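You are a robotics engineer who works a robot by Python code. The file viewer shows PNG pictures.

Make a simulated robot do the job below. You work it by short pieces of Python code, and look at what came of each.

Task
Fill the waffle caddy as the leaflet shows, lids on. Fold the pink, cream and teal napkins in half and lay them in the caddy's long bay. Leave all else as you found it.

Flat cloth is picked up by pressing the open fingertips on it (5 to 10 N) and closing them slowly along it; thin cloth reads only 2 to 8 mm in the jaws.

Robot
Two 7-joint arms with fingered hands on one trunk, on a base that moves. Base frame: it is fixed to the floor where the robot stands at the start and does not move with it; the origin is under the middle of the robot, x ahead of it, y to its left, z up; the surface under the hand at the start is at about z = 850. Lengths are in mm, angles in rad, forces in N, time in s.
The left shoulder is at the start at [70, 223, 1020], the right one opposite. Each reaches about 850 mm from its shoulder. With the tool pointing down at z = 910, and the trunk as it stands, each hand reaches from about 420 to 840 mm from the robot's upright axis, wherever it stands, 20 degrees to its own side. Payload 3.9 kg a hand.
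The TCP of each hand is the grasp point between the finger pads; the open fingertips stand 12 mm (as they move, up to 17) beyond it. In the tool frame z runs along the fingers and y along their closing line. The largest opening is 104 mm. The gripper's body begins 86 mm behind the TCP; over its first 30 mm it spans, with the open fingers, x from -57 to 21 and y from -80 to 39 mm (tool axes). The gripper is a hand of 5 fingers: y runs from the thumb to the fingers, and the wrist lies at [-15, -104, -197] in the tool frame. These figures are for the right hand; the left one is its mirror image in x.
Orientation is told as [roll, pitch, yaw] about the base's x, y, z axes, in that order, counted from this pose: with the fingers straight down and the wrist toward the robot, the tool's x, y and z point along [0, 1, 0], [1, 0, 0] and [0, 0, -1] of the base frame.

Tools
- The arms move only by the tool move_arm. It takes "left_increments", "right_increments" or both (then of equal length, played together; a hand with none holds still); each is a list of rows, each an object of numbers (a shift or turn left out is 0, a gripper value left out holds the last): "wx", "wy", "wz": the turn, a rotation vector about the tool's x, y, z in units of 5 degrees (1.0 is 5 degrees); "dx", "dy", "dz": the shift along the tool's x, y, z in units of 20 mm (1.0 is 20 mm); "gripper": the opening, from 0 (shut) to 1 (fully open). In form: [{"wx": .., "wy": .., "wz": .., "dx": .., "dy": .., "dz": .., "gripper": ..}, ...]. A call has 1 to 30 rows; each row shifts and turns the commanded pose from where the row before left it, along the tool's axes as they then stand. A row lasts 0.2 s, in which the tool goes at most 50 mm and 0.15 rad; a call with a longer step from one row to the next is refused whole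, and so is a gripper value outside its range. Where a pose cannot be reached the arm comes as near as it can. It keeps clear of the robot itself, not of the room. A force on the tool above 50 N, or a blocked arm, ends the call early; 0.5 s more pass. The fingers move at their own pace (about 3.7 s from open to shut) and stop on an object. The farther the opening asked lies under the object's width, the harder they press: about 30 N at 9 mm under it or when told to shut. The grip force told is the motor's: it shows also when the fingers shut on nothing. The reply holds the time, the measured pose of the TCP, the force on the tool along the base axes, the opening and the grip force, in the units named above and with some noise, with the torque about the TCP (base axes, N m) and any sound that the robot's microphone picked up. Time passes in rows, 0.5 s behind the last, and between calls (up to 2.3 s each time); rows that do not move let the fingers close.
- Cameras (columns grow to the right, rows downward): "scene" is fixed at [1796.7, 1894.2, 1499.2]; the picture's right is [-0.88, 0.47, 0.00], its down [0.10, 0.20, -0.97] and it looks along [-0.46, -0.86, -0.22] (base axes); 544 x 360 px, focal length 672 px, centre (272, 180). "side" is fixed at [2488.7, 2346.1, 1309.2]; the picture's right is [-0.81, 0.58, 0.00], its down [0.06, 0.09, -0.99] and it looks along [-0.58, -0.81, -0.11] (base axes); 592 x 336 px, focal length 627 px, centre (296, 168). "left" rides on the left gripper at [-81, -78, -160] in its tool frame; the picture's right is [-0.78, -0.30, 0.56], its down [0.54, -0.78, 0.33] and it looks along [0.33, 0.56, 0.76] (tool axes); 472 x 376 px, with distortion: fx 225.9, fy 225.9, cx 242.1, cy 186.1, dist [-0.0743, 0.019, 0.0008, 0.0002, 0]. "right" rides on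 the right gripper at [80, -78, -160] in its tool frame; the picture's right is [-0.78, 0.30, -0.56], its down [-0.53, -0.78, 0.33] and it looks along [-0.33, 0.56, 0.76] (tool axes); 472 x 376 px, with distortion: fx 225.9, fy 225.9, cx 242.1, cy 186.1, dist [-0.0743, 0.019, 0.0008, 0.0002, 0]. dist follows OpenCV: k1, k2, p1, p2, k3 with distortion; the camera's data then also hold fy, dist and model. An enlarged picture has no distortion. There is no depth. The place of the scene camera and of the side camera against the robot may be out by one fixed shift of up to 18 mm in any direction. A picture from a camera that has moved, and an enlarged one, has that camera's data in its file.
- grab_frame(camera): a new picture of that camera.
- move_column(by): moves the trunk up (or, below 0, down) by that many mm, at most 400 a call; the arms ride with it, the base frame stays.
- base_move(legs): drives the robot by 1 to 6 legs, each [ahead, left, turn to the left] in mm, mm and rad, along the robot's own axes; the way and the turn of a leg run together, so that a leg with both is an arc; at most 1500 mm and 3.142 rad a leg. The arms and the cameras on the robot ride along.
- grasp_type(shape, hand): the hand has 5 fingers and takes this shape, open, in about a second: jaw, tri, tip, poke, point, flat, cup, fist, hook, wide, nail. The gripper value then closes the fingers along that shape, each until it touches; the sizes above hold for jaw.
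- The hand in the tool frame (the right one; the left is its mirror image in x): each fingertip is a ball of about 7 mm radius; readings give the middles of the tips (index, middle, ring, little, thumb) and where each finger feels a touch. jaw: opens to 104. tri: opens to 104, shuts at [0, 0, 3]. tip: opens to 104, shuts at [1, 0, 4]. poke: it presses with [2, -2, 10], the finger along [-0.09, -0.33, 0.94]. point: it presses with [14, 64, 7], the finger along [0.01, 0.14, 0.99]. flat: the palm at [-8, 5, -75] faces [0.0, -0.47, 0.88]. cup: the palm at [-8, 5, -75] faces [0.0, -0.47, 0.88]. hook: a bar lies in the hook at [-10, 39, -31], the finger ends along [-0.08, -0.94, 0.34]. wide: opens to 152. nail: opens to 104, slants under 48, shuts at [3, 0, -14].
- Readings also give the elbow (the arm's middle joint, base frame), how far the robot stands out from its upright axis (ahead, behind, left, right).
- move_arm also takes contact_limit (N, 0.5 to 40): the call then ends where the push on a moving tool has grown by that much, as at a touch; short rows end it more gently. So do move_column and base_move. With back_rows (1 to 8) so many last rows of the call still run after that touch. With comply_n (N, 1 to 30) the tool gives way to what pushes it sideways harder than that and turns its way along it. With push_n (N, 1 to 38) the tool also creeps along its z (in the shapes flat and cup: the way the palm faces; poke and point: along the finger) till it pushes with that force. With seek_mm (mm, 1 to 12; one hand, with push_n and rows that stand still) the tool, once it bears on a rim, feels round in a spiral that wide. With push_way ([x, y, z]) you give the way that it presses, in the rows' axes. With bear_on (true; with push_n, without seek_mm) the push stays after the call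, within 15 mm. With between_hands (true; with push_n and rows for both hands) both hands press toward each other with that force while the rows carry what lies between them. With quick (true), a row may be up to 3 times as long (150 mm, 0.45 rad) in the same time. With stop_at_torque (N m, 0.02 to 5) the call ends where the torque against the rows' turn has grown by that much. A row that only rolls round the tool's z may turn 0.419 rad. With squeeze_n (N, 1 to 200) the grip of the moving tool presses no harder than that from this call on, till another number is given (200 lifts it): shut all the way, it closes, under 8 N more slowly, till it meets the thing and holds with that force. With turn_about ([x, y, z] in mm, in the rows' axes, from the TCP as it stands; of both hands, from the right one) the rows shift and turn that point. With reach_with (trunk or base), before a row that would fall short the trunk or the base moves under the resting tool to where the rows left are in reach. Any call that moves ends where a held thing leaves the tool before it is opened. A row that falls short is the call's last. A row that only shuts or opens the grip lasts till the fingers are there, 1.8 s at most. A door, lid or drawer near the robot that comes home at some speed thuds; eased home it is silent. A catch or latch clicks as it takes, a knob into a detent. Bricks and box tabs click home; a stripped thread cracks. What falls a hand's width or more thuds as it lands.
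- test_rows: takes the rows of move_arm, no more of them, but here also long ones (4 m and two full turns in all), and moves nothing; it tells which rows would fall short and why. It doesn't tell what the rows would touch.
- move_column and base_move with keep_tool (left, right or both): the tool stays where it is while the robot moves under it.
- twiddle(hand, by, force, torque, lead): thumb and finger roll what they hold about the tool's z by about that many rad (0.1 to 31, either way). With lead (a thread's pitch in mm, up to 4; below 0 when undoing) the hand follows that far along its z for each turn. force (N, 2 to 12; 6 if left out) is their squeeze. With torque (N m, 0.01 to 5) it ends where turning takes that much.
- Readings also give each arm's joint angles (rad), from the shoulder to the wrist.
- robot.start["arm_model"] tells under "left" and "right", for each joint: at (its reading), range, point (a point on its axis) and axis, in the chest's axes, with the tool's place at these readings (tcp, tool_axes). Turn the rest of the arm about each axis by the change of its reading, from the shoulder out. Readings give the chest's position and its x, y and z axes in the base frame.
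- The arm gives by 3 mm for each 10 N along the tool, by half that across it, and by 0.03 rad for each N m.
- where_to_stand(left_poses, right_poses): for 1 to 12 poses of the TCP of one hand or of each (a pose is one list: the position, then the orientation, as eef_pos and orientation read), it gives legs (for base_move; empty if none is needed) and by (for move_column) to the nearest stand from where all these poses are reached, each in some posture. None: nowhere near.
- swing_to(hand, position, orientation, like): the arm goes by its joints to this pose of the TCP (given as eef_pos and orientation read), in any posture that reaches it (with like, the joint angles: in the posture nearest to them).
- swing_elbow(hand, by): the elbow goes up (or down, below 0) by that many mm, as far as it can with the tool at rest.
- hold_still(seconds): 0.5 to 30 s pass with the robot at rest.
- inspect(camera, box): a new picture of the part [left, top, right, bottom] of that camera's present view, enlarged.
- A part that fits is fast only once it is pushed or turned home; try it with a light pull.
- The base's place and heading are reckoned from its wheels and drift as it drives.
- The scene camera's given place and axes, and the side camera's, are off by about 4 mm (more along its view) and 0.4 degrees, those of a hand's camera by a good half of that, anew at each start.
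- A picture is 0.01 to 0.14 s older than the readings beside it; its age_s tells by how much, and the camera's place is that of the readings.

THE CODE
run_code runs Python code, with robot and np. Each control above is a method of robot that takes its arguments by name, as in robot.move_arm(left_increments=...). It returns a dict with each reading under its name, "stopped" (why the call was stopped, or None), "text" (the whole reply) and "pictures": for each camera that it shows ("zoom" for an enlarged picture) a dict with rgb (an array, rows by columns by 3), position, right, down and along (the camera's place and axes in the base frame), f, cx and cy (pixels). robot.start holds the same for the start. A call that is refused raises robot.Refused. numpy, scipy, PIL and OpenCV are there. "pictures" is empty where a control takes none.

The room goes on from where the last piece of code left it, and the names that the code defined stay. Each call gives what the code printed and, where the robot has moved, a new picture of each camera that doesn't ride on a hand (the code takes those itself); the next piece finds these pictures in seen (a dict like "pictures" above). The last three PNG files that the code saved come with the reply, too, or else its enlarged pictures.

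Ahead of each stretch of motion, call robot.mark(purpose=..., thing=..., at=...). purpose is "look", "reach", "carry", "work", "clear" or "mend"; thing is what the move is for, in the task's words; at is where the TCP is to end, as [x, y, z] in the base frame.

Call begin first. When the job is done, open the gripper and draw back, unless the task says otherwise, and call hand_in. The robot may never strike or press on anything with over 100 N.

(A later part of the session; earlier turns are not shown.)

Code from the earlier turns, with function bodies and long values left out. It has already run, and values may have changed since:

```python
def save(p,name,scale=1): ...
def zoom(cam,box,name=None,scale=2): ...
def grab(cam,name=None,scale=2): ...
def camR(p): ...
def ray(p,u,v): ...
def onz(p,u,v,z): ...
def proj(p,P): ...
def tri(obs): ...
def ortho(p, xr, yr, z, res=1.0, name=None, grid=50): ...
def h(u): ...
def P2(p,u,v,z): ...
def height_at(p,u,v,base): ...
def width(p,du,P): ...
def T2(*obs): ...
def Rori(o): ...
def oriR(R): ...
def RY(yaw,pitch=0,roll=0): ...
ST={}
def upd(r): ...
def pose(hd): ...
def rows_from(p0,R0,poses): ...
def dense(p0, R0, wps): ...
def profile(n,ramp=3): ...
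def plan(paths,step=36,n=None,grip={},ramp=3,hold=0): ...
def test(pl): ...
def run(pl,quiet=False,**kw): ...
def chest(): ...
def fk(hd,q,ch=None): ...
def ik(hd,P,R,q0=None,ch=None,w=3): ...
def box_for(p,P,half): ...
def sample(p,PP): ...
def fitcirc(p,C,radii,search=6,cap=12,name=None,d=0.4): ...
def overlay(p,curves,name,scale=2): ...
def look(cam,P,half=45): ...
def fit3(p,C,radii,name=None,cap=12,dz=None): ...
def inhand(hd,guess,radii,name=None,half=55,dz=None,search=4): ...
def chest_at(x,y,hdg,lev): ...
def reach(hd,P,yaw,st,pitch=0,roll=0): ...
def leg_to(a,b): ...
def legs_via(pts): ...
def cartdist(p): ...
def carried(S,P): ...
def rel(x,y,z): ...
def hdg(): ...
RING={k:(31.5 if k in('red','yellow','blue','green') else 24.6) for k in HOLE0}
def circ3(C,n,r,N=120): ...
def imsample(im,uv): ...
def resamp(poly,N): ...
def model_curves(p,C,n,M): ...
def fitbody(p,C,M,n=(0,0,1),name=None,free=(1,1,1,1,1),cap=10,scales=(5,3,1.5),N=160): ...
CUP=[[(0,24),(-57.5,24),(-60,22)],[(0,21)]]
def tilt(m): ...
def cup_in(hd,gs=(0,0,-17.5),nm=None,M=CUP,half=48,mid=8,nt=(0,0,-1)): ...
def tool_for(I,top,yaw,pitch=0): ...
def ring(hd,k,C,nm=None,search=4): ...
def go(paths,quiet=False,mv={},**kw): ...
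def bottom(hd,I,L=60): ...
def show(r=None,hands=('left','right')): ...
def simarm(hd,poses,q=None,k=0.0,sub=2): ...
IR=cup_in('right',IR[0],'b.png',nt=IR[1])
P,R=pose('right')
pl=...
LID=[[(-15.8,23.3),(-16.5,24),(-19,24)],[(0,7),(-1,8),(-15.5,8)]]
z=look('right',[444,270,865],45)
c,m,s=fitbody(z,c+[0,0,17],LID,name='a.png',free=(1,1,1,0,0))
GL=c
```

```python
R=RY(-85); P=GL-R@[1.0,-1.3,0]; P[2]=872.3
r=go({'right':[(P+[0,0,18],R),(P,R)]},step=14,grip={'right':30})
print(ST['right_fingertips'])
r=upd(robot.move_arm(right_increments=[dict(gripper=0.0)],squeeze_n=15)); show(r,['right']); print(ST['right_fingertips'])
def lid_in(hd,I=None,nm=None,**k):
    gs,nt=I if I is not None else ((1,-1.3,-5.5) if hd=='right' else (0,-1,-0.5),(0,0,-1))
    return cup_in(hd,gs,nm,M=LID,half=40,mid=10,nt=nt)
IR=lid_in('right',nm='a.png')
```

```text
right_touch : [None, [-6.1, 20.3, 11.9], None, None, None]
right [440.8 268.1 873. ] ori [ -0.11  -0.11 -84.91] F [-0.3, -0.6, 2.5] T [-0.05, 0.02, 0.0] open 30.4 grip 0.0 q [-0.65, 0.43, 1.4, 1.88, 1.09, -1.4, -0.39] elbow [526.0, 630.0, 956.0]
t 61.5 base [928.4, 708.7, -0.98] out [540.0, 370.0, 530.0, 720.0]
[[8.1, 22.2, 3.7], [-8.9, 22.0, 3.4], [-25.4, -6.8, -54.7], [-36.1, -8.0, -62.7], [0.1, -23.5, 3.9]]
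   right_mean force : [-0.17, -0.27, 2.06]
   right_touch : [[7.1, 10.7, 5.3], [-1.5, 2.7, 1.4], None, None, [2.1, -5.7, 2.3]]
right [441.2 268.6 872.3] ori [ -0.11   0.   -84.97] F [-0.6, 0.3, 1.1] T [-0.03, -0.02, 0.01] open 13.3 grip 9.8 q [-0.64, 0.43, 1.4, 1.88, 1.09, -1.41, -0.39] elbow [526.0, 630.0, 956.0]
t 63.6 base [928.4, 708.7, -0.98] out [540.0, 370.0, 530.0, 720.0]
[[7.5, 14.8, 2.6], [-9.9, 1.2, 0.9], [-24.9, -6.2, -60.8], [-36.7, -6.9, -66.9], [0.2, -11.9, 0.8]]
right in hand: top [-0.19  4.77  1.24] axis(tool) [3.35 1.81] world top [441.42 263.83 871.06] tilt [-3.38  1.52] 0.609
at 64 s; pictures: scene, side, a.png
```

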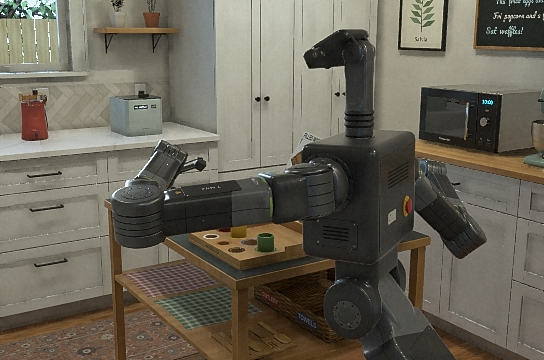

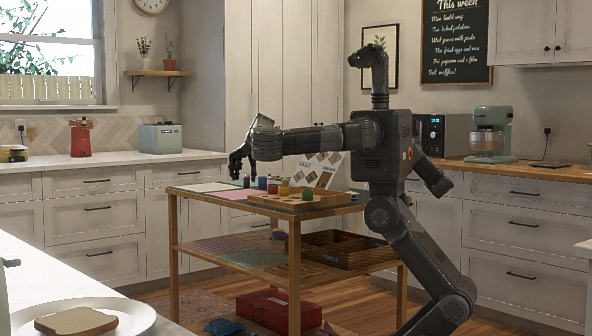

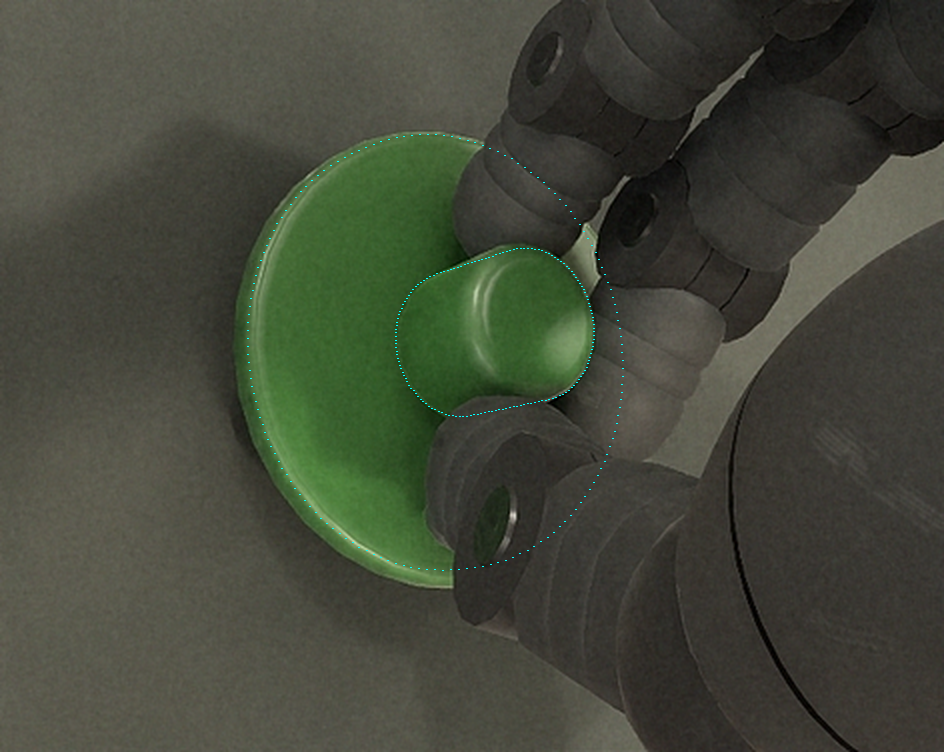

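```python
robot.mark(purpose='mend',thing='green lid',at=[446,268,873])
P,R=pose('right')
r=run(plan({'right':[(P+[0,0,3],R)]},n=3,grip={'right':30},ramp=1))
r=upd(robot.grasp_type(shape='tip',hand='right')); show(r,['right']); print(ST['right_fingertips'])
z=look('right',[446,268,865],45); c,s=fitcirc(z,[446,268,861],[24.2],search=8); print(c,s)
c,m,s=fitbody(z,c+[0,0,17],LID,name='a.png',free=(1,1,1,0,0)); print(c,tilt(m),s); GL=c; ZL1=z
```

```text
right [440.9 268.4 875.1] ori [ -0.11   0.   -84.91] F [-0.5, 0.0, -0.5] T [-0.03, -0.08, 0.04] open 30.7 grip 0.0 q [-0.65, 0.44, 1.41, 1.88, 1.09, -1.41, -0.39] elbow [525.0, 630.0, 957.0]
t 65.5 base [928.4, 708.7, -0.98] out [540.0, 370.0, 530.0, 720.0]
right [441.2 268.7 875.2] ori [ -0.11   0.   -84.97] F [-0.4, 0.1, -0.2] T [-0.02, -0.06, 0.02] open 99.1 grip 0.1 q [-0.65, 0.44, 1.41, 1.88, 1.09, -1.41, -0.39] elbow [525.0, 630.0, 957.0]
t 66.4 base [928.4, 708.7, -0.98] out [540.0, 370.0, 530.0, 720.0]
[[1.5, 57.7, 3.7], [-9.1, -3.7, -43.3], [-25.5, -8.5, -56.4], [-35.6, -7.6, -62.2], [0.2, -58.9, 2.3]]
[444.82 266.28 861.  ] 0.8163623809814453
[445.79 267.52 879.26] [0. 0.] 0.701
at 66 s; pictures: scene, side, a.png
```

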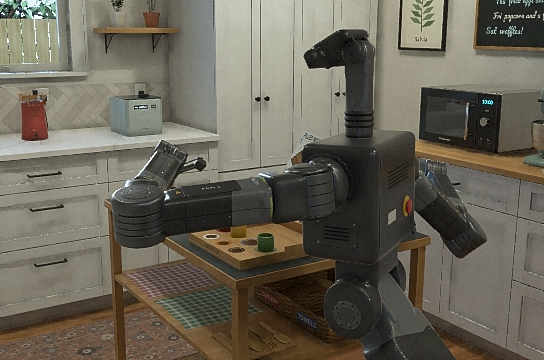

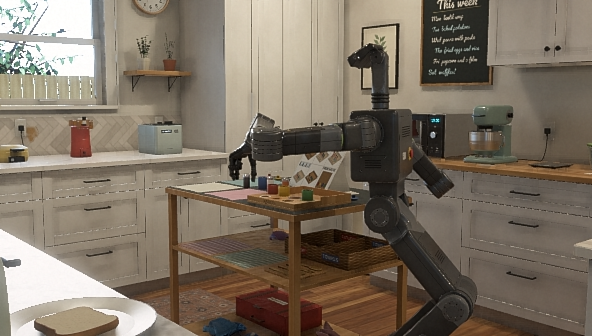

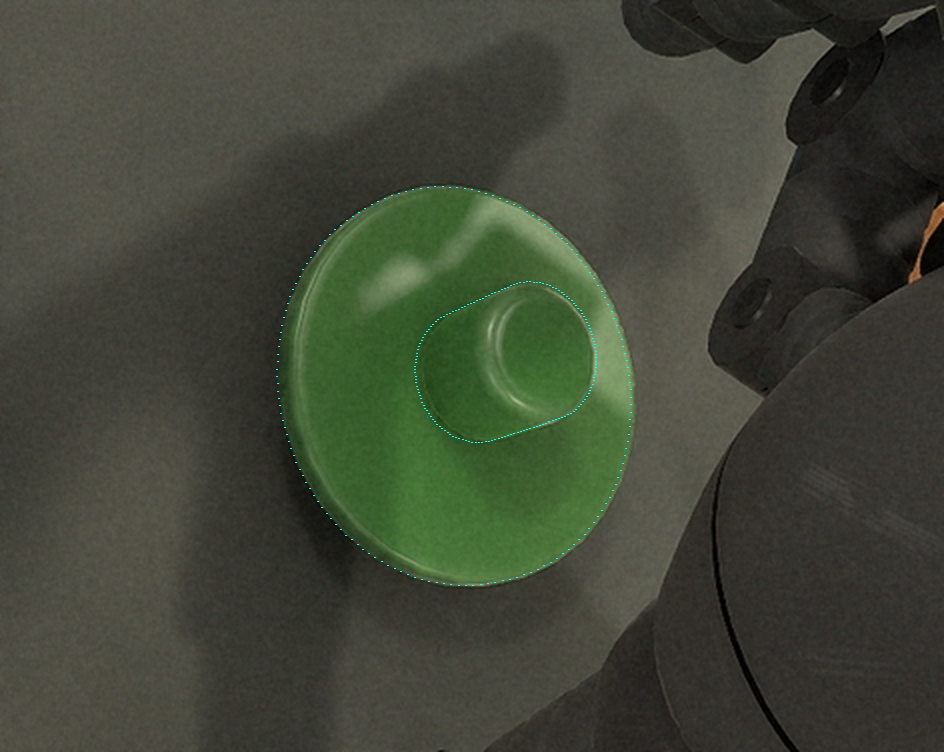

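```python
R=RY(-85); P=GL-R@[1.7,-1.3,0]; P[2]=873.8
r=run(plan({'right':[(P,R)]},n=4,grip={'right':28},ramp=1))
r=upd(robot.move_arm(right_increments=[dict(gripper=26/104)])); print(ST['right_fingertips'],ST['right_opening'])
r=upd(robot.move_arm(right_increments=[dict(gripper=0.0)],squeeze_n=15)); show(r,['right']); print(ST['right_fingertips'])
IR=lid_in('right',((1.7,-1.3,-5.3),(0,0,-1)),nm='a.png')
```

```text
right [444.3 266.3 873.7] ori [ -0.11   0.   -84.97] F [-0.4, 0.2, -0.1] T [-0.03, -0.05, 0.01] open 28.1 grip 0.0 q [-0.64, 0.44, 1.4, 1.88, 1.08, -1.41, -0.38] elbow [526.0, 629.0, 956.0]
t 68.9 base [928.4, 708.7, -0.98] out [540.0, 370.0, 530.0, 710.0]
[[-0.2, 19.6, 4.2], [-9.4, -3.8, -46.8], [-24.3, -6.6, -55.2], [-36.0, -8.0, -62.2], [-0.6, -21.3, 2.8]] 22.4
   right_mean force : [-0.33, 0.05, 0.25]
   right_touch : [[1.8, 7.2, 3.9], None, None, None, [1.5, -7.4, 2.8]]
right [444.3 266.3 874. ] ori [ -0.11   0.   -84.97] F [-0.1, 0.1, 0.3] T [-0.03, -0.03, 0.01] open 10.4 grip 6.8 q [-0.64, 0.44, 1.4, 1.88, 1.08, -1.41, -0.38] elbow [526.0, 629.0, 956.0]
t 70.8 base [928.4, 708.7, -0.98] out [540.0, 370.0, 530.0, 710.0]
[[1.2, 11.2, 4.1], [-9.2, -3.4, -52.3], [-24.9, -7.6, -59.2], [-36.0, -7.9, -65.6], [0.2, -13.6, 2.9]]
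right in hand: top [ 3.1  -1.   -3.28] axis(tool) [-2.22  0.72] world top [447.31 267.57 877.27] tilt [2.26 0.92] 0.628
at 71 s; pictures: scene, side, a.png
```

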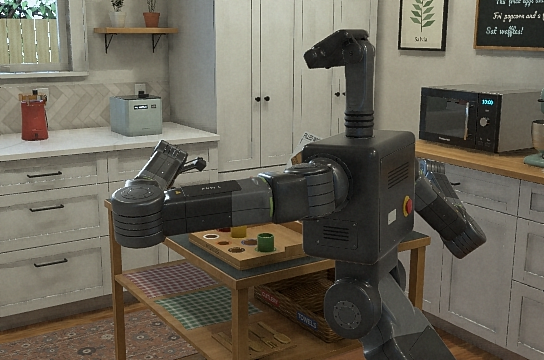

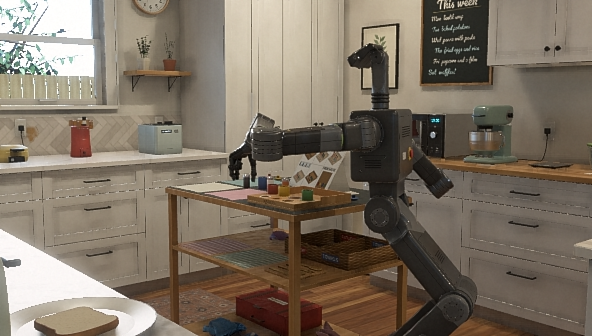

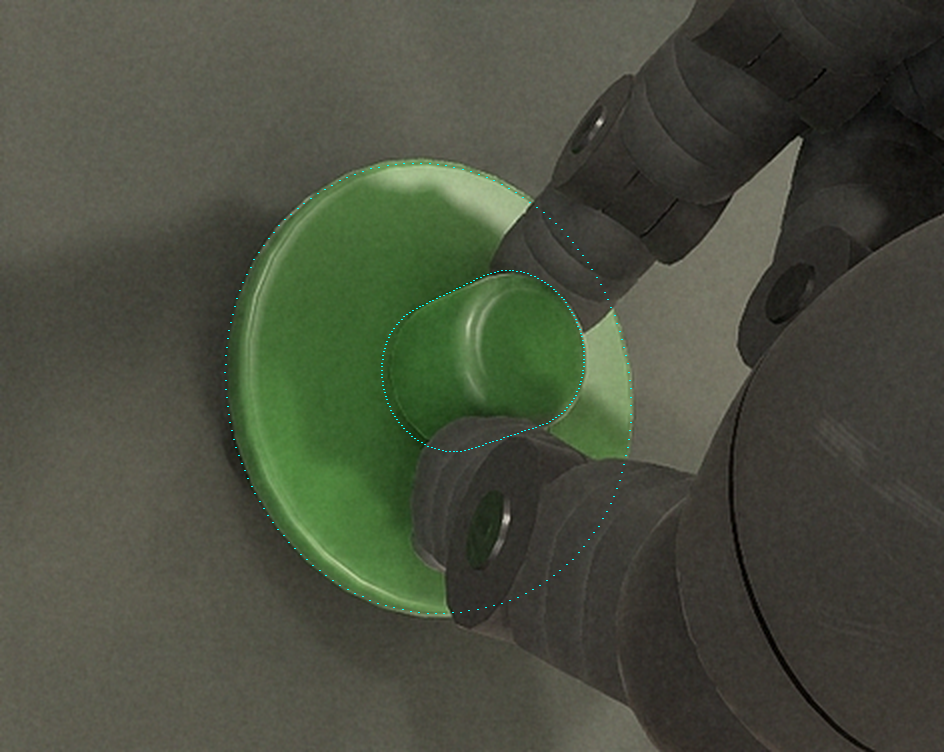

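```python
robot.mark(purpose='carry',thing='green lid',at=[948,294,940])
P,R=pose('right')
r=go({'right':[(P+[0,0,30],R),(P+[40,50,130],RY(-90))]},step=26); print(ST['right_fingertips'])
IR=lid_in('right',((1.7,-1.3,-5.3),(0,0,-1)),nm='a.png')
res=[]
for lev in (150,):
  for y in (-50,30,110,190):
    for hh in (-190,-175,-160):
        x=1097+(383-y)*0.088+335; st=(x,y,hh,lev); ms=[]
        for hd,n,P,ya in [('left','blue cup',[812,-260,893],-10),('left','blue hole',[952,218,905],-35),('right','green',[946,294,940],10),('right','blue lid',[660,262,874],10),('right','blue',[952,218,940],15)]:
            q,e,m=reach(hd,P,hh+ya,st); ms.append(round(float(m if e<1 else -e/100),2))
        res.append((min(ms),st,ms))
for r_ in sorted(res,reverse=True)[:8]: print(r_)
```

```text
right_touch : [[1.5, 6.6, 3.8], None, None, None, [3.3, -8.1, 2.8]]
right [ 484.2  316.  1003.5] ori [  0.29   0.11 -90.07] F [0.0, 0.1, -0.5] T [-0.02, -0.01, 0.0] open 12.5 grip 6.9 q [-0.75, 0.51, 1.71, 2.2, 1.24, -1.73, -0.03] elbow [498.0, 634.0, 989.0]
t 73.1 base [928.4, 708.7, -0.98] out [540.0, 370.0, 530.0, 650.0]
[[1.0, 11.5, 3.9], [-8.3, -3.4, -59.5], [-25.4, -3.9, -65.6], [-36.5, -5.5, -70.0], [1.1, -13.2, 1.8]]
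right in hand: top [ 3.    0.43 -3.57] axis(tool) [-2.93 -2.35] world top [ 487.18  315.56 1007.08] tilt [ 2.64 -2.46] 0.619
(0.08, (1456.024, 110, -160, 150), [0.49, 0.08, 0.36, 0.37, 0.35])
(-0.04, (1448.984, 190, -160, 150), [-0.04, 0.33, 0.33, 0.44, 0.38])
(-0.31, (1456.024, 110, -175, 150), [0.97, 0.44, 0.51, -0.31, 0.52])
(-0.32, (1448.984, 190, -175, 150), [0.78, 0.67, 0.51, -0.32, 0.58])
(-0.38, (1463.064, 30, -175, 150), [0.97, 0.19, 0.57, -0.38, 0.53])
(-0.43, (1463.064, 30, -160, 150), [0.46, -0.43, 0.46, -0.06, 0.39])
(-0.53, (1470.104, -50, -175, 150), [0.83, -0.24, 0.7, -0.53, 0.6])
(-0.77, (1456.024, 110, -190, 150), [1.09, 0.79, 0.64, -0.77, 0.61])
at 73 s; pictures: scene, side, a.png
```

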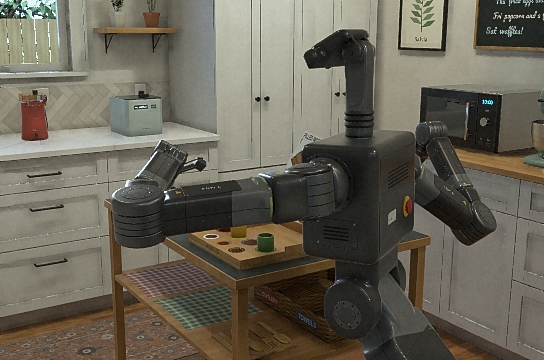

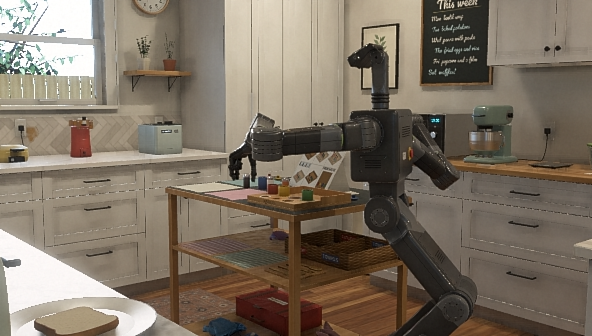

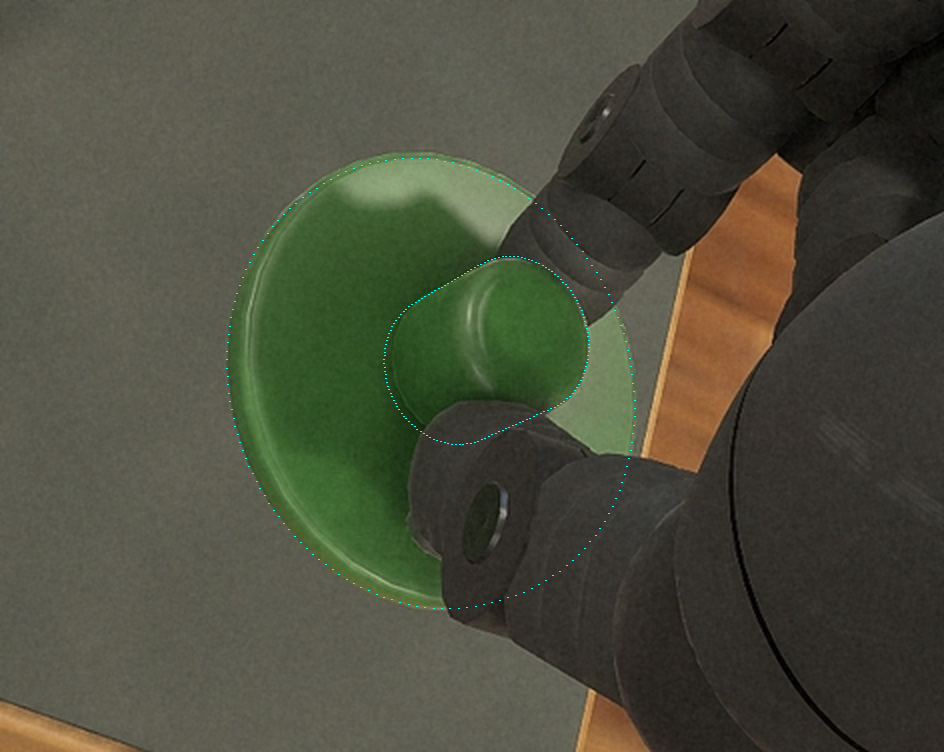

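```python
res=[]
for lev in (75,25):
  for y in (110,170,230):
    for hh in (-175,-168):
        x=1097+(383-y)*0.088+330; st=(x,y,hh,lev); ms=[]
        for hd,n,P,ya in [('left','blue cup',[812,-260,893],-10),('left','blue hole',[952,218,905],-35),('right','green',[946,294,940],10),('right','blue lid',[660,262,874],10),('right','blue',[952,218,940],15)]:
            q,e,m=reach(hd,P,hh+ya,st); ms.append(round(float(m if e<1 else -e/100),2))
        res.append((min(ms),st,ms))
for r_ in sorted(res,reverse=True)[:8]: print(r_)
print(reach('right',[660,262,874],-165,(1445,170,-175,25)))
```

```text
(0.4, (1440.464, 230, -175, 25), [0.76, 0.49, 0.4, 0.49, 0.45])
(0.37, (1451.024, 110, -175, 25), [0.73, 0.44, 0.37, 0.6, 0.38])
(0.36, (1445.744, 170, -175, 25), [0.75, 0.49, 0.36, 0.6, 0.42])
(0.32, (1440.464, 230, -168, 75), [0.82, 0.59, 0.32, 0.62, 0.42])
(0.3, (1451.024, 110, -175, 75), [0.86, 0.45, 0.39, 0.3, 0.4])
(0.3, (1445.744, 170, -168, 75), [0.89, 0.45, 0.3, 0.67, 0.35])
(0.3, (1445.744, 170, -175, 75), [0.88, 0.6, 0.39, 0.3, 0.44])
(0.3, (1440.464, 230, -168, 25), [0.79, 0.48, 0.3, 0.76, 0.39])
(array([ 1.65,  0.22, -1.11,  0.64,  1.03, -1.12,  0.2 ]), np.float64(0.003300141440296339), np.float64(0.6081114877504104))
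at 73 s; pictures: none, as the robot has not moved
```

```python
CART=np.array([[378,338],[1094,400],[1183,-605],[465,-670]],np.float32)
L,S=legs_via([(1170,740,-95),(1425,520,-145),(1458,175,-175)])
print(L,min(cartdist(s) for s in S[5:]))
print(np.hstack([S[3::4,:2],carried(S,pose('right')[0])[3::4,:2],carried(S,pose('left')[0])[3::4,:2],carried(S,ST['left_elbow'])[3::4,:2],carried(S,rel(-370,0,0))[3::4,:2]]).round())
```

```text
[[30.452649728959788, 246.47531564457967, -0.6780627893946134], [65.07078241282574, 341.57219108377467, -0.8726646259971647], [87.98876324849647, 339.3437318800933, -0.5235987755982987]] 342.3749525150462
[[ 974.  728.  481.  399. 1314.  372. 1498.  716.  811. 1060.]
 [1022.  741.  489.  482. 1310.  343. 1539.  659.  906. 1092.]
 [1071.  747.  508.  563. 1303.  314. 1573.  596. 1004. 1111.]
 [1121.  747.  538.  640. 1292.  286. 1597.  529. 1103. 1117.]
 [1170.  740.  578.  713. 1277.  260. 1613.  460. 1202. 1109.]
 [1235.  715.  647.  791. 1257.  224. 1622.  362. 1331. 1073.]
 [1295.  680.  729.  857. 1231.  192. 1615.  265. 1451. 1015.]
 [1347.  634.  821.  907. 1200.  165. 1590.  170. 1559.  938.]
 [1391.  581.  920.  940. 1165.  144. 1550.   81. 1653.  842.]
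 [1425.  520. 1023.  956. 1126.  130. 1495.    1. 1728.  732.]
 [1446.  453. 1092.  929. 1108.   96. 1461.  -71. 1770.  633.]
 [1460.  384. 1158.  895. 1086.   65. 1420. -138. 1801.  529.]
 [1467.  315. 1220.  854. 1062.   36. 1372. -201. 1820.  423.]
 [1466.  245. 1277.  806. 1034.    9. 1318. -258. 1829.  315.]
 [1458.  175. 1328.  754. 1004.  -14. 1259. -310. 1827.  207.]]
at 73 s; pictures: none, as the robot has not moved
```

```python
r=upd(robot.base_move(legs=L)); show(r)
if not r['stopped']:
    r=upd(robot.move_column(by=-115,keep_tool='both')); show(r); print(ST['chest position'],ST['chest axes'])
pL=grab('left','a.png');pR=grab('right','b.png'); print(lid_in('right',IR,'c.png'))
```

```text
right_touch : [[3.4, 6.4, 4.5], None, None, None, [3.1, -8.3, 2.5]]
left [1014.6  -37.1 1011.2] ori [  0.     0.   168.68] F [0.0, -0.1, -0.2] T [0.02, 0.02, -0.01] open 73.3 grip 0.0 q [1.49, 0.89, -1.35, 2.06, 1.09, -1.29, 0.87] elbow [1282.0, -321.0, 1163.0]
right [1304.1  743.9 1003.7] ori [  0.11   0.   153.61] F [0.1, -0.1, -0.7] T [0.02, 0.04, 0.0] open 12.7 grip 6.8 q [-0.75, 0.51, 1.71, 2.21, 1.24, -1.73, -0.02] elbow [1583.0, 591.0, 990.0]
t 80.2 base [1460.1, 171.3, -3.011] out [540.0, 370.0, 530.0, 650.0]
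   right_touch : [[2.8, 6.5, 3.9], None, None, None, [2.9, -8.1, 3.1]]
left [1014.5  -37.  1012. ] ori [  0.    -0.11 168.68] F [0.1, -0.1, -0.2] T [0.01, 0.02, -0.01] open 73.3 grip 0.2 q [1.82, 0.86, -1.16, 2.08, 1.36, -1.55, 0.86] elbow [1243.0, -321.0, 1091.0]
right [1303.7  744.1 1004.1] ori [  0.11   0.   153.61] F [0.1, 0.0, -0.5] T [0.0, 0.01, 0.0] open 12.0 grip 6.3 q [-0.84, 0.73, 2.13, 2.08, 1.5, -1.95, 0.08] elbow [1546.0, 640.9, 944.0]
t 82.6 base [1460.1, 171.3, -3.009] out [540.0, 420.0, 530.0, 650.0]
[1446.2, 170.9, 1067.5] [[-0.9799, -0.1301, -0.151], [0.1314, -0.9913, 0.001], [-0.1498, -0.0189, 0.9885]]
right in hand: top [ 5.1  -0.25 -3.5 ] axis(tool) [-1.84  0.79] world top [1301.66  739.42 1007.61] tilt [-0.06 -1.9 ] 0.631
(array([ 5.1 , -0.25, -3.5 ]), array([ 0.03, -0.01, -1.  ]))
at 83 s; pictures: scene, side, a.png, b.png, c.png
```

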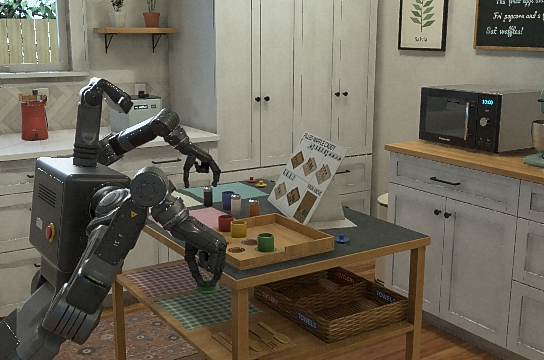

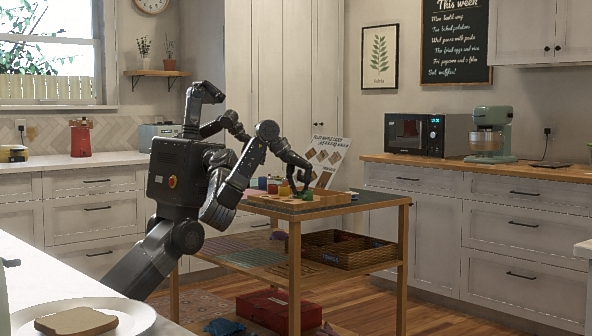

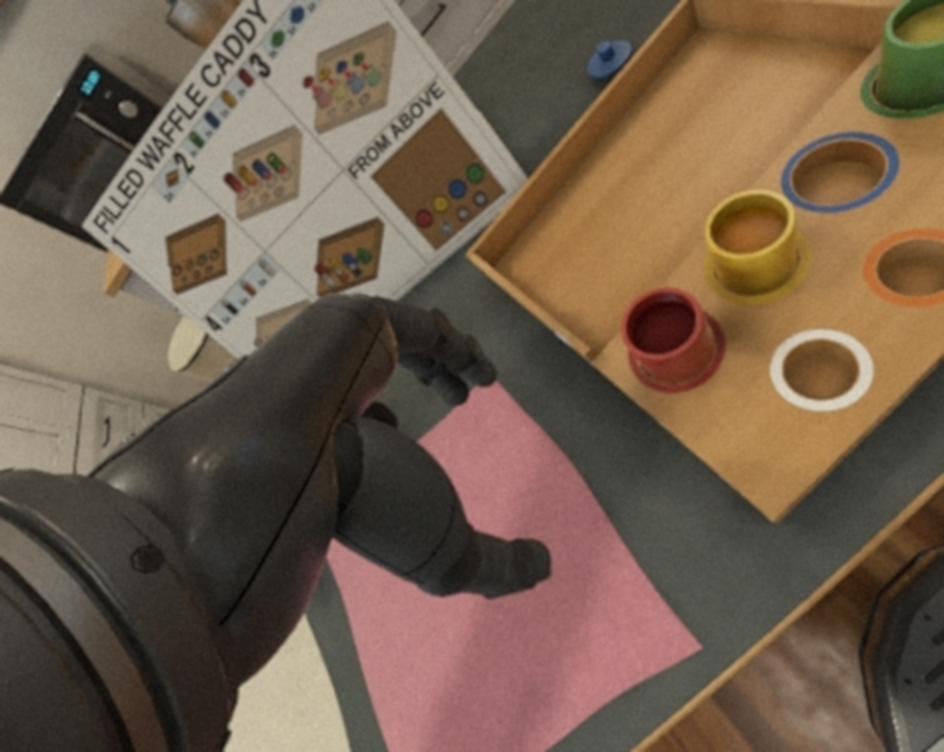

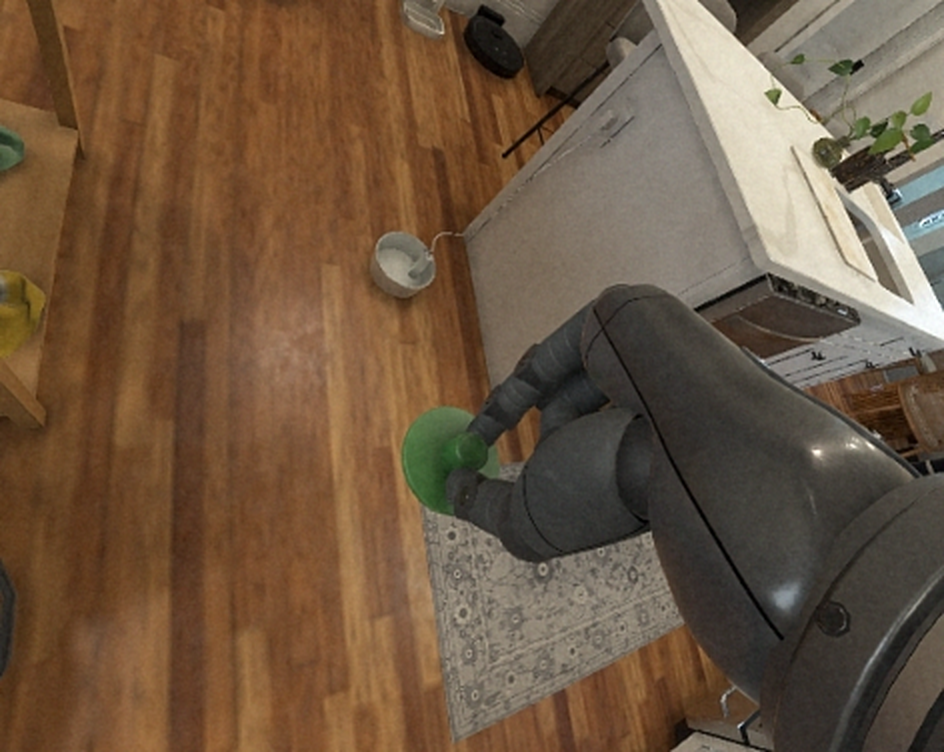

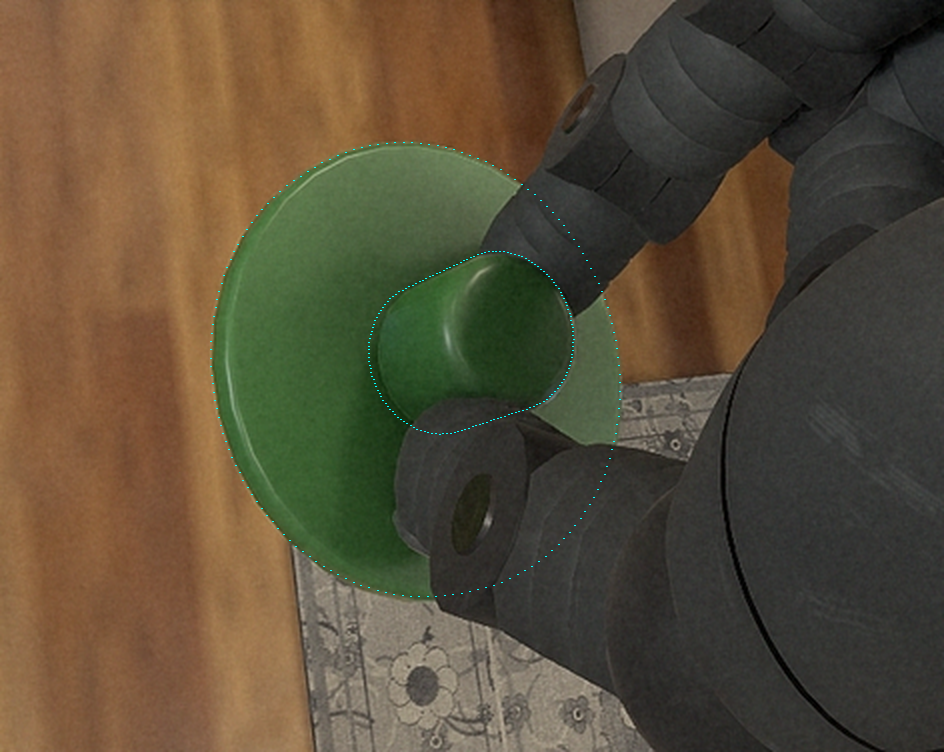

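```python
print(ST['right_fingertips'],ST['right_touch'])
print(r['text'])
g={}
for k,(u,v) in dict(blue=(840,172),white=(821,370),orange=(918,267)).items():
    c0=P2(pL,u,v,879.5); c,s=ring('left',k,c0,search=4); print(k,c,s,fit3(look('left',c,48),c,[RING[k]])); g[k]=c
for k,(u,v) in dict(red=(662,323),yellow=(750,222)).items():
    c0=P2(pL,u,v,919.5); z=look('left',c0,48); c,s=fitcirc(z,c0,[24,21],search=4); print(k,c,s); g[k]=c
Zm=zoom('scene',[190,170,280,230],'a.png',2)
```

```text
[[2.2, 11.1, 3.7], [-8.3, -3.4, -59.5], [-25.4, -3.9, -65.6], [-36.5, -5.5, -70.0], [0.6, -14.9, 2.7]] [[2.8, 6.5, 3.9], None, None, None, [2.9, -8.1, 3.1]]
time: 82.6
left_eef_pos: [1014.5, -37.0, 1012.0]
left_orientation: [0.0, -0.002, 2.944]
left_force: [0.1, -0.1, -0.2]
left_ft_torque: [0.01, 0.02, -0.01]
left_opening: 73.3
left_finger_force: 0.2
left_shape: tri
left_fingertips: [[-9.7, 43.2, 3.5], [9.6, 43.4, 3.9], [24.9, -7.0, -54.7], [36.0, -8.0, -61.0], [-0.1, -44.2, 3.0]]
left_joint angles: [1.815, 0.86, -1.162, 2.077, 1.358, -1.546, 0.864]
left_elbow: [1243.0, -321.0, 1091.0]
right_eef_pos: [1303.7, 744.1, 1004.1]
right_orientation: [0.002, 0.0, 2.681]
right_force: [0.1, 0.0, -0.5]
right_ft_torque: [0.0, 0.01, 0.0]
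right_opening: 12.0
right_finger_force: 6.3
right_shape: tip
right_fingertips: [[2.2, 11.1, 3.7], [-8.3, -3.4, -59.5], [-25.4, -3.9, -65.6], [-36.5, -5.5, -70.0], [0.6, -14.9, 2.7]]
right_touch: [[2.8, 6.5, 3.9], -, -, -, [2.9, -8.1, 3.1]]
right_joint angles: [-0.843, 0.73, 2.128, 2.079, 1.503, -1.951, 0.077]
right_elbow: [1546.0, 640.9, 944.0]
trunk travel left (down, up): [-184.0, 208.0]
robot x, y, heading: [1460.1, 171.3, -3.009]
stands out: [540.0, 420.0, 530.0, 650.0]
chest position: [1446.2, 170.9, 1067.5]
chest axes: [[-0.9799, -0.1301, -0.151], [0.1314, -0.9913, 0.001], [-0.1498, -0.0189, 0.9885]]
blue [954.42 213.26 879.5 ] 0.87 (array([953.53, 214.4 , 877.69]), np.float64(0.879))
white [1039.15  107.95  879.5 ] 0.91 (array([1038.74,  108.46,  877.76]), np.float64(0.907))
orange [1031.09  183.52  879.5 ] 0.57 (array([1030.31,  184.84,  876.87]), np.float64(0.587))
red [970.61  63.01 919.5 ] 0.7434313297271729
yellow [961.37 138.82 919.5 ] 0.815660834312439
at 83 s; pictures: a.png
```

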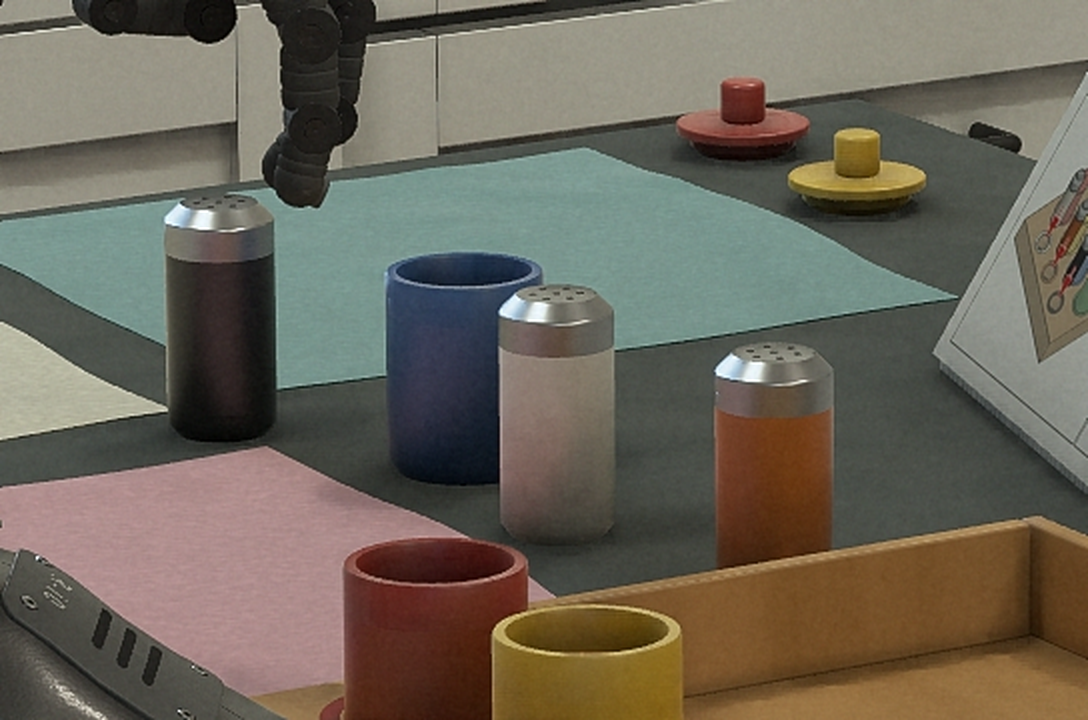

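```python
pl=plan({'left':[([900,-190,995],RY(172)),([826,-262,955],RY(175))],'right':[([1130,640,1000],RY(175)),([965,450,975],RY(-150))]},step=38,grip={'left':72})
r=test(pl)
for q,pts in simarm('right',plan.last['right'])[::2]: print(q,pts[3].round(),pts[5].round())
```

```text
every row is in reach
left fingertips at the last pose, as now bent (base frame): [[782.0, -251.0, 948.0], [781.0, -268.0, 948.0], [829.0, -289.0, 1008.0], [829.0, -300.0, 1014.0], [868.0, -267.0, 950.0]]
right fingertips at the last pose, as now bent (base frame): [[957.0, 442.0, 969.0], [964.0, 458.0, 1032.0], [956.0, 473.0, 1038.0], [951.0, 484.0, 1043.0], [978.0, 456.0, 970.0]]
[-0.84  0.74  2.1   2.08  1.5  -1.94  0.09] [1544.  644.  945.] [1397.  709. 1201.]
[-0.83  0.83  2.01  2.13  1.52 -1.89  0.17] [1522.  660.  954.] [1351.  694. 1201.]
[-0.83  0.96  1.88  2.17  1.53 -1.79  0.25] [1488.  681.  971.] [1289.  671. 1199.]
[-0.84  1.11  1.75  2.18  1.55 -1.68  0.31] [1449.  699.  995.] [1230.  643. 1197.]
[-0.87  1.27  1.64  2.16  1.56 -1.54  0.33] [1403.  710. 1023.] [1173.  610. 1192.]
[-0.91  1.45  1.55  2.12  1.58 -1.4   0.31] [1352.  712. 1053.] [1118.  573. 1185.]
[-0.96  1.64  1.48  2.05  1.61 -1.26  0.25] [1299.  703. 1079.] [1068.  534. 1176.]
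[-0.99  1.71  1.47  2.01  1.63 -1.21  0.22] [1276.  696. 1088.] [1048.  515. 1172.]
at 83 s; pictures: scene, side
```

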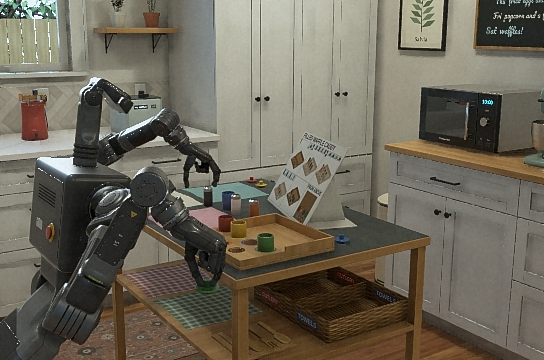

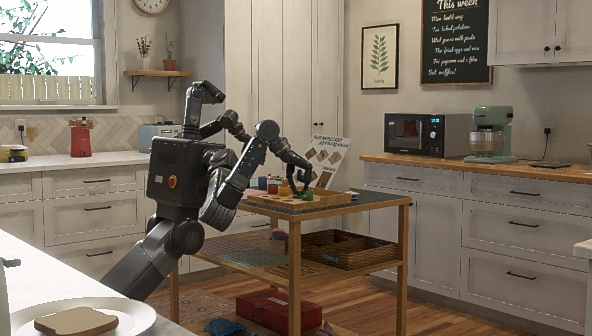

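```python
robot.mark(purpose='reach',thing='blue cup (left hand); the right hand brings the green lid forward',at=[823,-264,894])
r=go({'left':[([900,-190,995],RY(172)),([826,-262,955],RY(175))],'right':[([1150,650,1000],RY(172)),([1025,525,990],RY(-163))]},step=38,grip={'left':72})
z=look('left',[823,-264,900],55); c,s=fitcirc(z,[823,-264,909],[24,21],search=12); c,m,s=fitbody(z,c,CUP,name='a.png'); print('blue cup',c,tilt(m),s); BC=c
q0=np.array(ST['right_joint angles']); Pw=np.array([965,450,985.]);Rw=RY(-150)
q1,e,m=ik('right',Pw,Rw,q0+[np.pi,0,-np.pi,0,0,0,0],w=6); print(q1,e,m)
for s in np.linspace(0,1,7):
    p,R,pts=fk('right',q0+(q1-q0)*s); print(p.round(),np.degrees(oriR(R)).round(),pts[3].round())
grab('left','b.png')
```

```text
right_touch : [[2.0, 5.6, 3.7], None, None, None, [2.0, -8.6, 3.2]]
left [ 824.4 -262.7  951.8] ori [ -0.11   0.11 174.69] F [0.0, 0.2, 0.0] T [-0.03, 0.01, 0.01] open 73.3 grip 0.0 q [1.7, 0.77, -1.18, 1.06, 1.35, -1.24, 0.03] elbow [1218.0, -302.0, 1062.0]
right [1022.9  524.   988.3] ori [  -0.17    0.17 -162.89] F [0.0, -0.4, -0.5] T [0.01, 0.03, -0.02] open 11.7 grip 7.3 q [-0.82, 1.45, 1.48, 2.14, 1.59, -1.42, 0.3] elbow [1348.0, 712.0, 1049.0]
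t 85.6 base [1460.1, 171.3, -3.009] out [760.0, 420.0, 510.0, 620.0]
blue cup [ 818.11 -273.94  906.99] [-0.6  -0.42] 0.838
[ 2.22  1.42 -1.71  2.    1.66 -1.23  0.22] 0.0001393524687264738 0.5092613285310015
[1024.  523.  990.] [  -0.   -0. -163.] [1348.  711. 1050.]
[1013.  504.  980.] [   4.   -1. -160.] [1334.  709. 1035.]
[1001.  481.  974.] [   6.   -2. -157.] [1314.  705. 1029.]
[989. 457. 973.] [   6.   -2. -153.] [1294.  701. 1033.]
[980. 442. 975.] [   5.   -2. -150.] [1277.  697. 1048.]
[971. 438. 980.] [   3.   -1. -149.] [1270.  695. 1069.]
[965. 450. 985.] [  -0.    0. -150.] [1274.  695. 1092.]
at 86 s; pictures: scene, side, a.png, b.png
```

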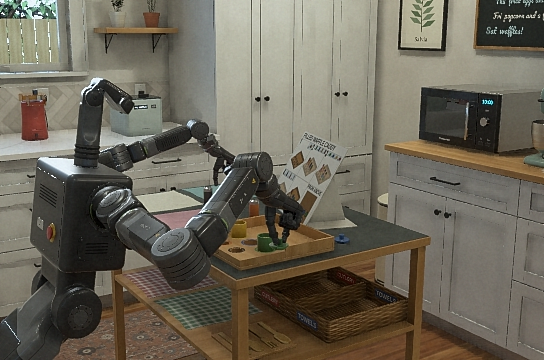

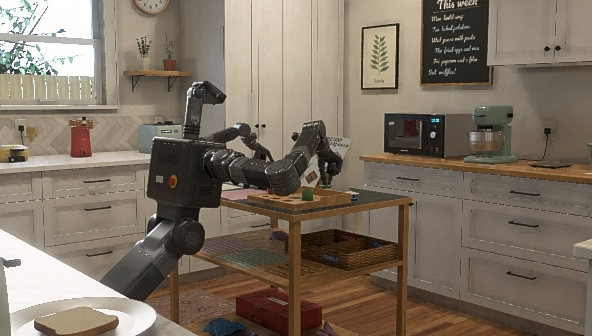

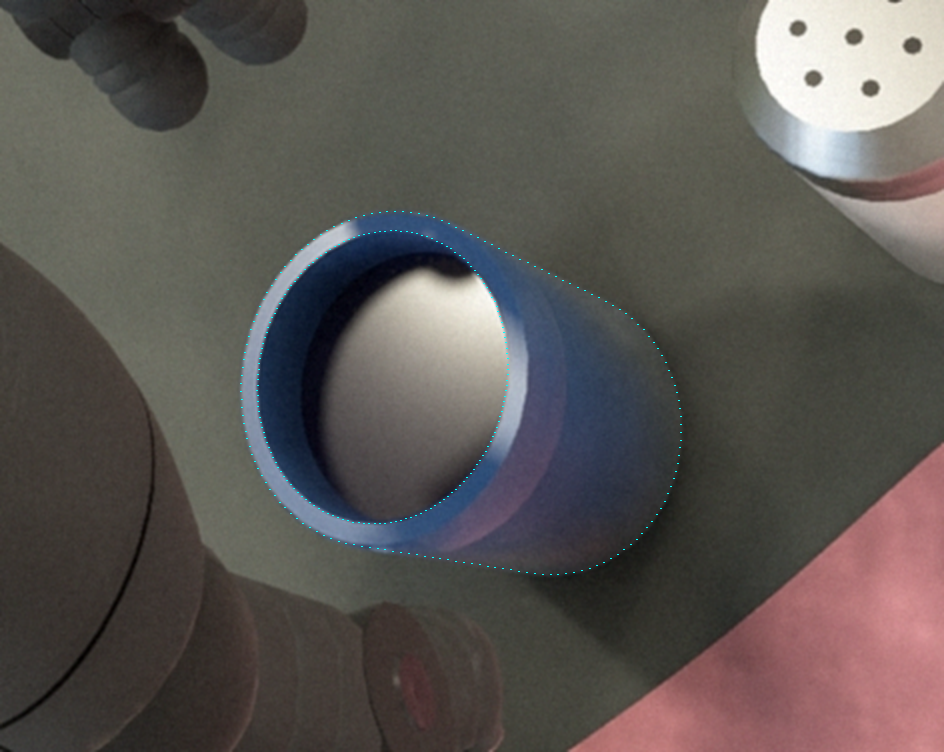

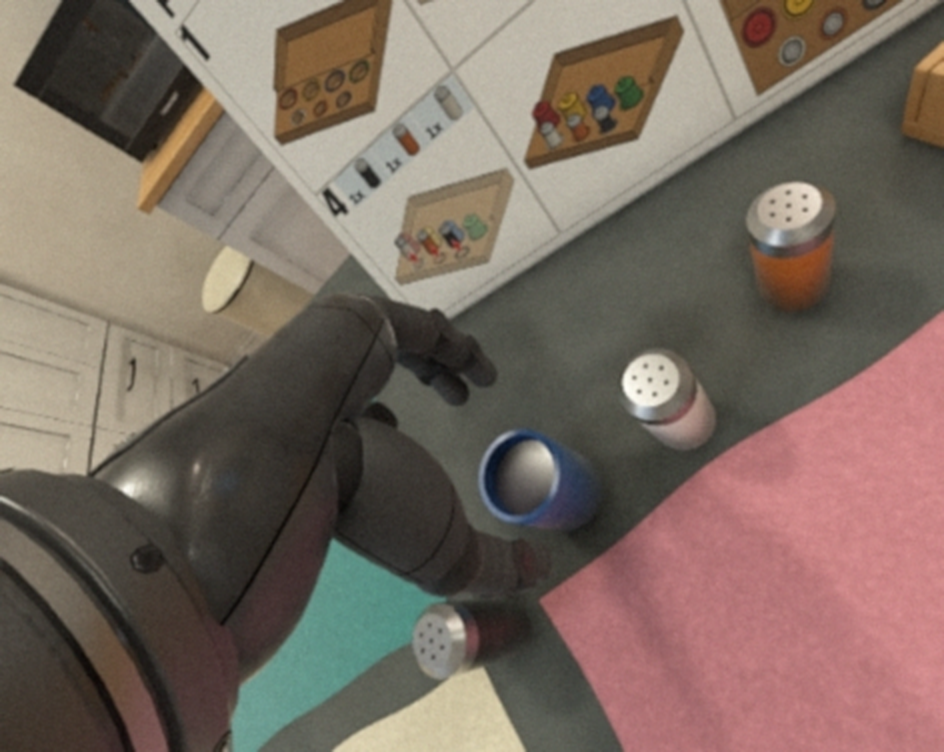

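```python
r=upd(robot.swing_to(hand='right',position=Pw.tolist(),orientation=oriR(Rw).tolist(),like=q1.tolist())); show(r,['right'])
R=RY(175); P=BC-R@[0.3,-1.0,0]; P[2]=893
r=go({'left':[(P+[0,0,32],R),(P,R)]},step=18,grip={'left':66})
r=upd(robot.move_arm(left_increments=[dict(gripper=0.3)],squeeze_n=18)); show(r,['left'])
IL=cup_in('left',[0.3,-1,-14.5],'a.png')
print(lid_in('right',IR,'b.png'),ST['right_fingertips'],ST['right_touch'])
```

```text
Traceback (most recent call last):
  File "code53", line 2, in <module>
    r=upd(robot.swing_to(hand='right',position=Pw.tolist(),orientation=oriR(Rw).tolist(),like=q1.tolist())); show(r,['right'])
          ~~~~~~~~~~~~~~^^^^^^^^^^^^^^^^^^^^^^^^^^^^^^^^^^^^^^^^^^^^^^^^^^^^^^^^^^^^^^^^^^^^^^^^^^^^^^^^^^
Refused: it found no way there; nothing moved
at 86 s; pictures: scene, side
```

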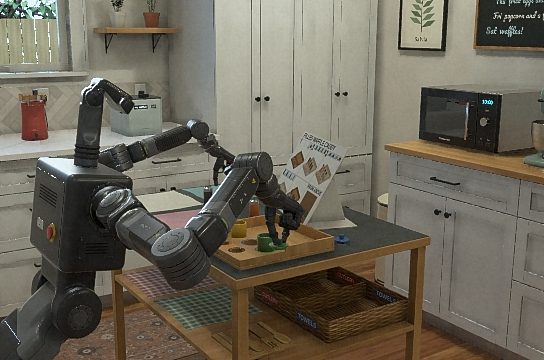

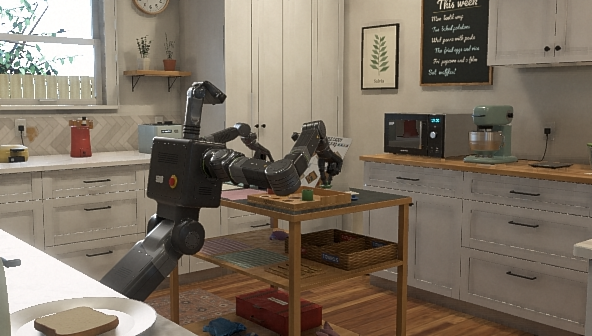

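```python
r=upd(robot.swing_elbow(hand='right',by=-70)); show(r,['right'])
R=RY(175); P=BC-R@[0.3,-1.0,0]; P[2]=893
r=go({'left':[(P+[0,0,32],R),(P,R)]},step=18,grip={'left':66})
r=upd(robot.move_arm(left_increments=[dict(gripper=0.3)],squeeze_n=18)); show(r,['left'])
IL=cup_in('left',[0.3,-1,-14.5],'a.png')
print(lid_in('right',IR,'b.png'),ST['right_fingertips'],ST['right_touch'])
```

```text
right_touch : [[2.2, 5.9, 3.3], None, None, None, [2.0, -7.5, 2.1]]
right [1023.5  524.3  988.2] ori [   0.11    0.11 -163.01] F [0.1, 0.1, -0.5] T [-0.03, 0.03, 0.0] open 11.4 grip 6.5 q [0.34, 1.27, 0.51, 2.14, 1.46, -1.71, 0.29] elbow [1302.0, 695.0, 979.0]
t 87.8 base [1460.1, 171.3, -3.009] out [760.0, 420.0, 510.0, 610.0]
left [ 817.1 -273.5  892.9] ori [ -0.11   0.23 175.21] F [-0.1, 0.1, 0.1] T [-0.01, -0.03, 0.0] open 66.0 grip 0.0 q [1.59, 0.77, -1.18, 1.02, 1.34, -1.13, -0.0] elbow [1219.0, -302.0, 1036.0]
t 89.3 base [1460.1, 171.3, -3.009] out [770.0, 420.0, 510.0, 610.0]
   left_mean force : [0.12, -0.06, 0.12]
   left_touch : [[-7.7, 22.3, 4.3], [6.5, 20.2, 4.1], None, None, [-1.7, -25.1, 3.1]]
left [ 817.  -273.9  893. ] ori [ -0.11   0.23 175.21] F [0.1, -0.1, 0.1] T [0.01, -0.01, 0.0] open 38.5 grip 11.9 q [1.59, 0.77, -1.18, 1.02, 1.34, -1.13, -0.0] elbow [1219.0, -302.0, 1036.0]
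t 90.7 base [1460.1, 171.3, -3.009] out [760.0, 420.0, 510.0, 610.0]
left in hand: top [ 1.89  2.84 -7.45] axis(tool) [-1.  -1.6] world top [ 813.99 -275.55  900.43] tilt [-1.92 -0.96] 0.602
right in hand: top [ 3.81 -1.06 -4.06] axis(tool) [-1.75  1.71] world top [1025.32  520.77  992.27] tilt [ 2.01 -1.1 ] 0.675
(array([ 3.81, -1.06, -4.06]), array([ 0.03, -0.03, -1.  ])) [[1.2, 11.0, 4.3], [-8.3, -3.4, -59.5], [-24.5, -3.6, -65.9], [-36.5, -5.5, -70.0], [-0.5, -14.3, 3.0]] [[1.2, 6.4, 3.8], None, None, None, [2.4, -8.4, 2.6]]
at 91 s; pictures: scene, side, a.png, b.png
```

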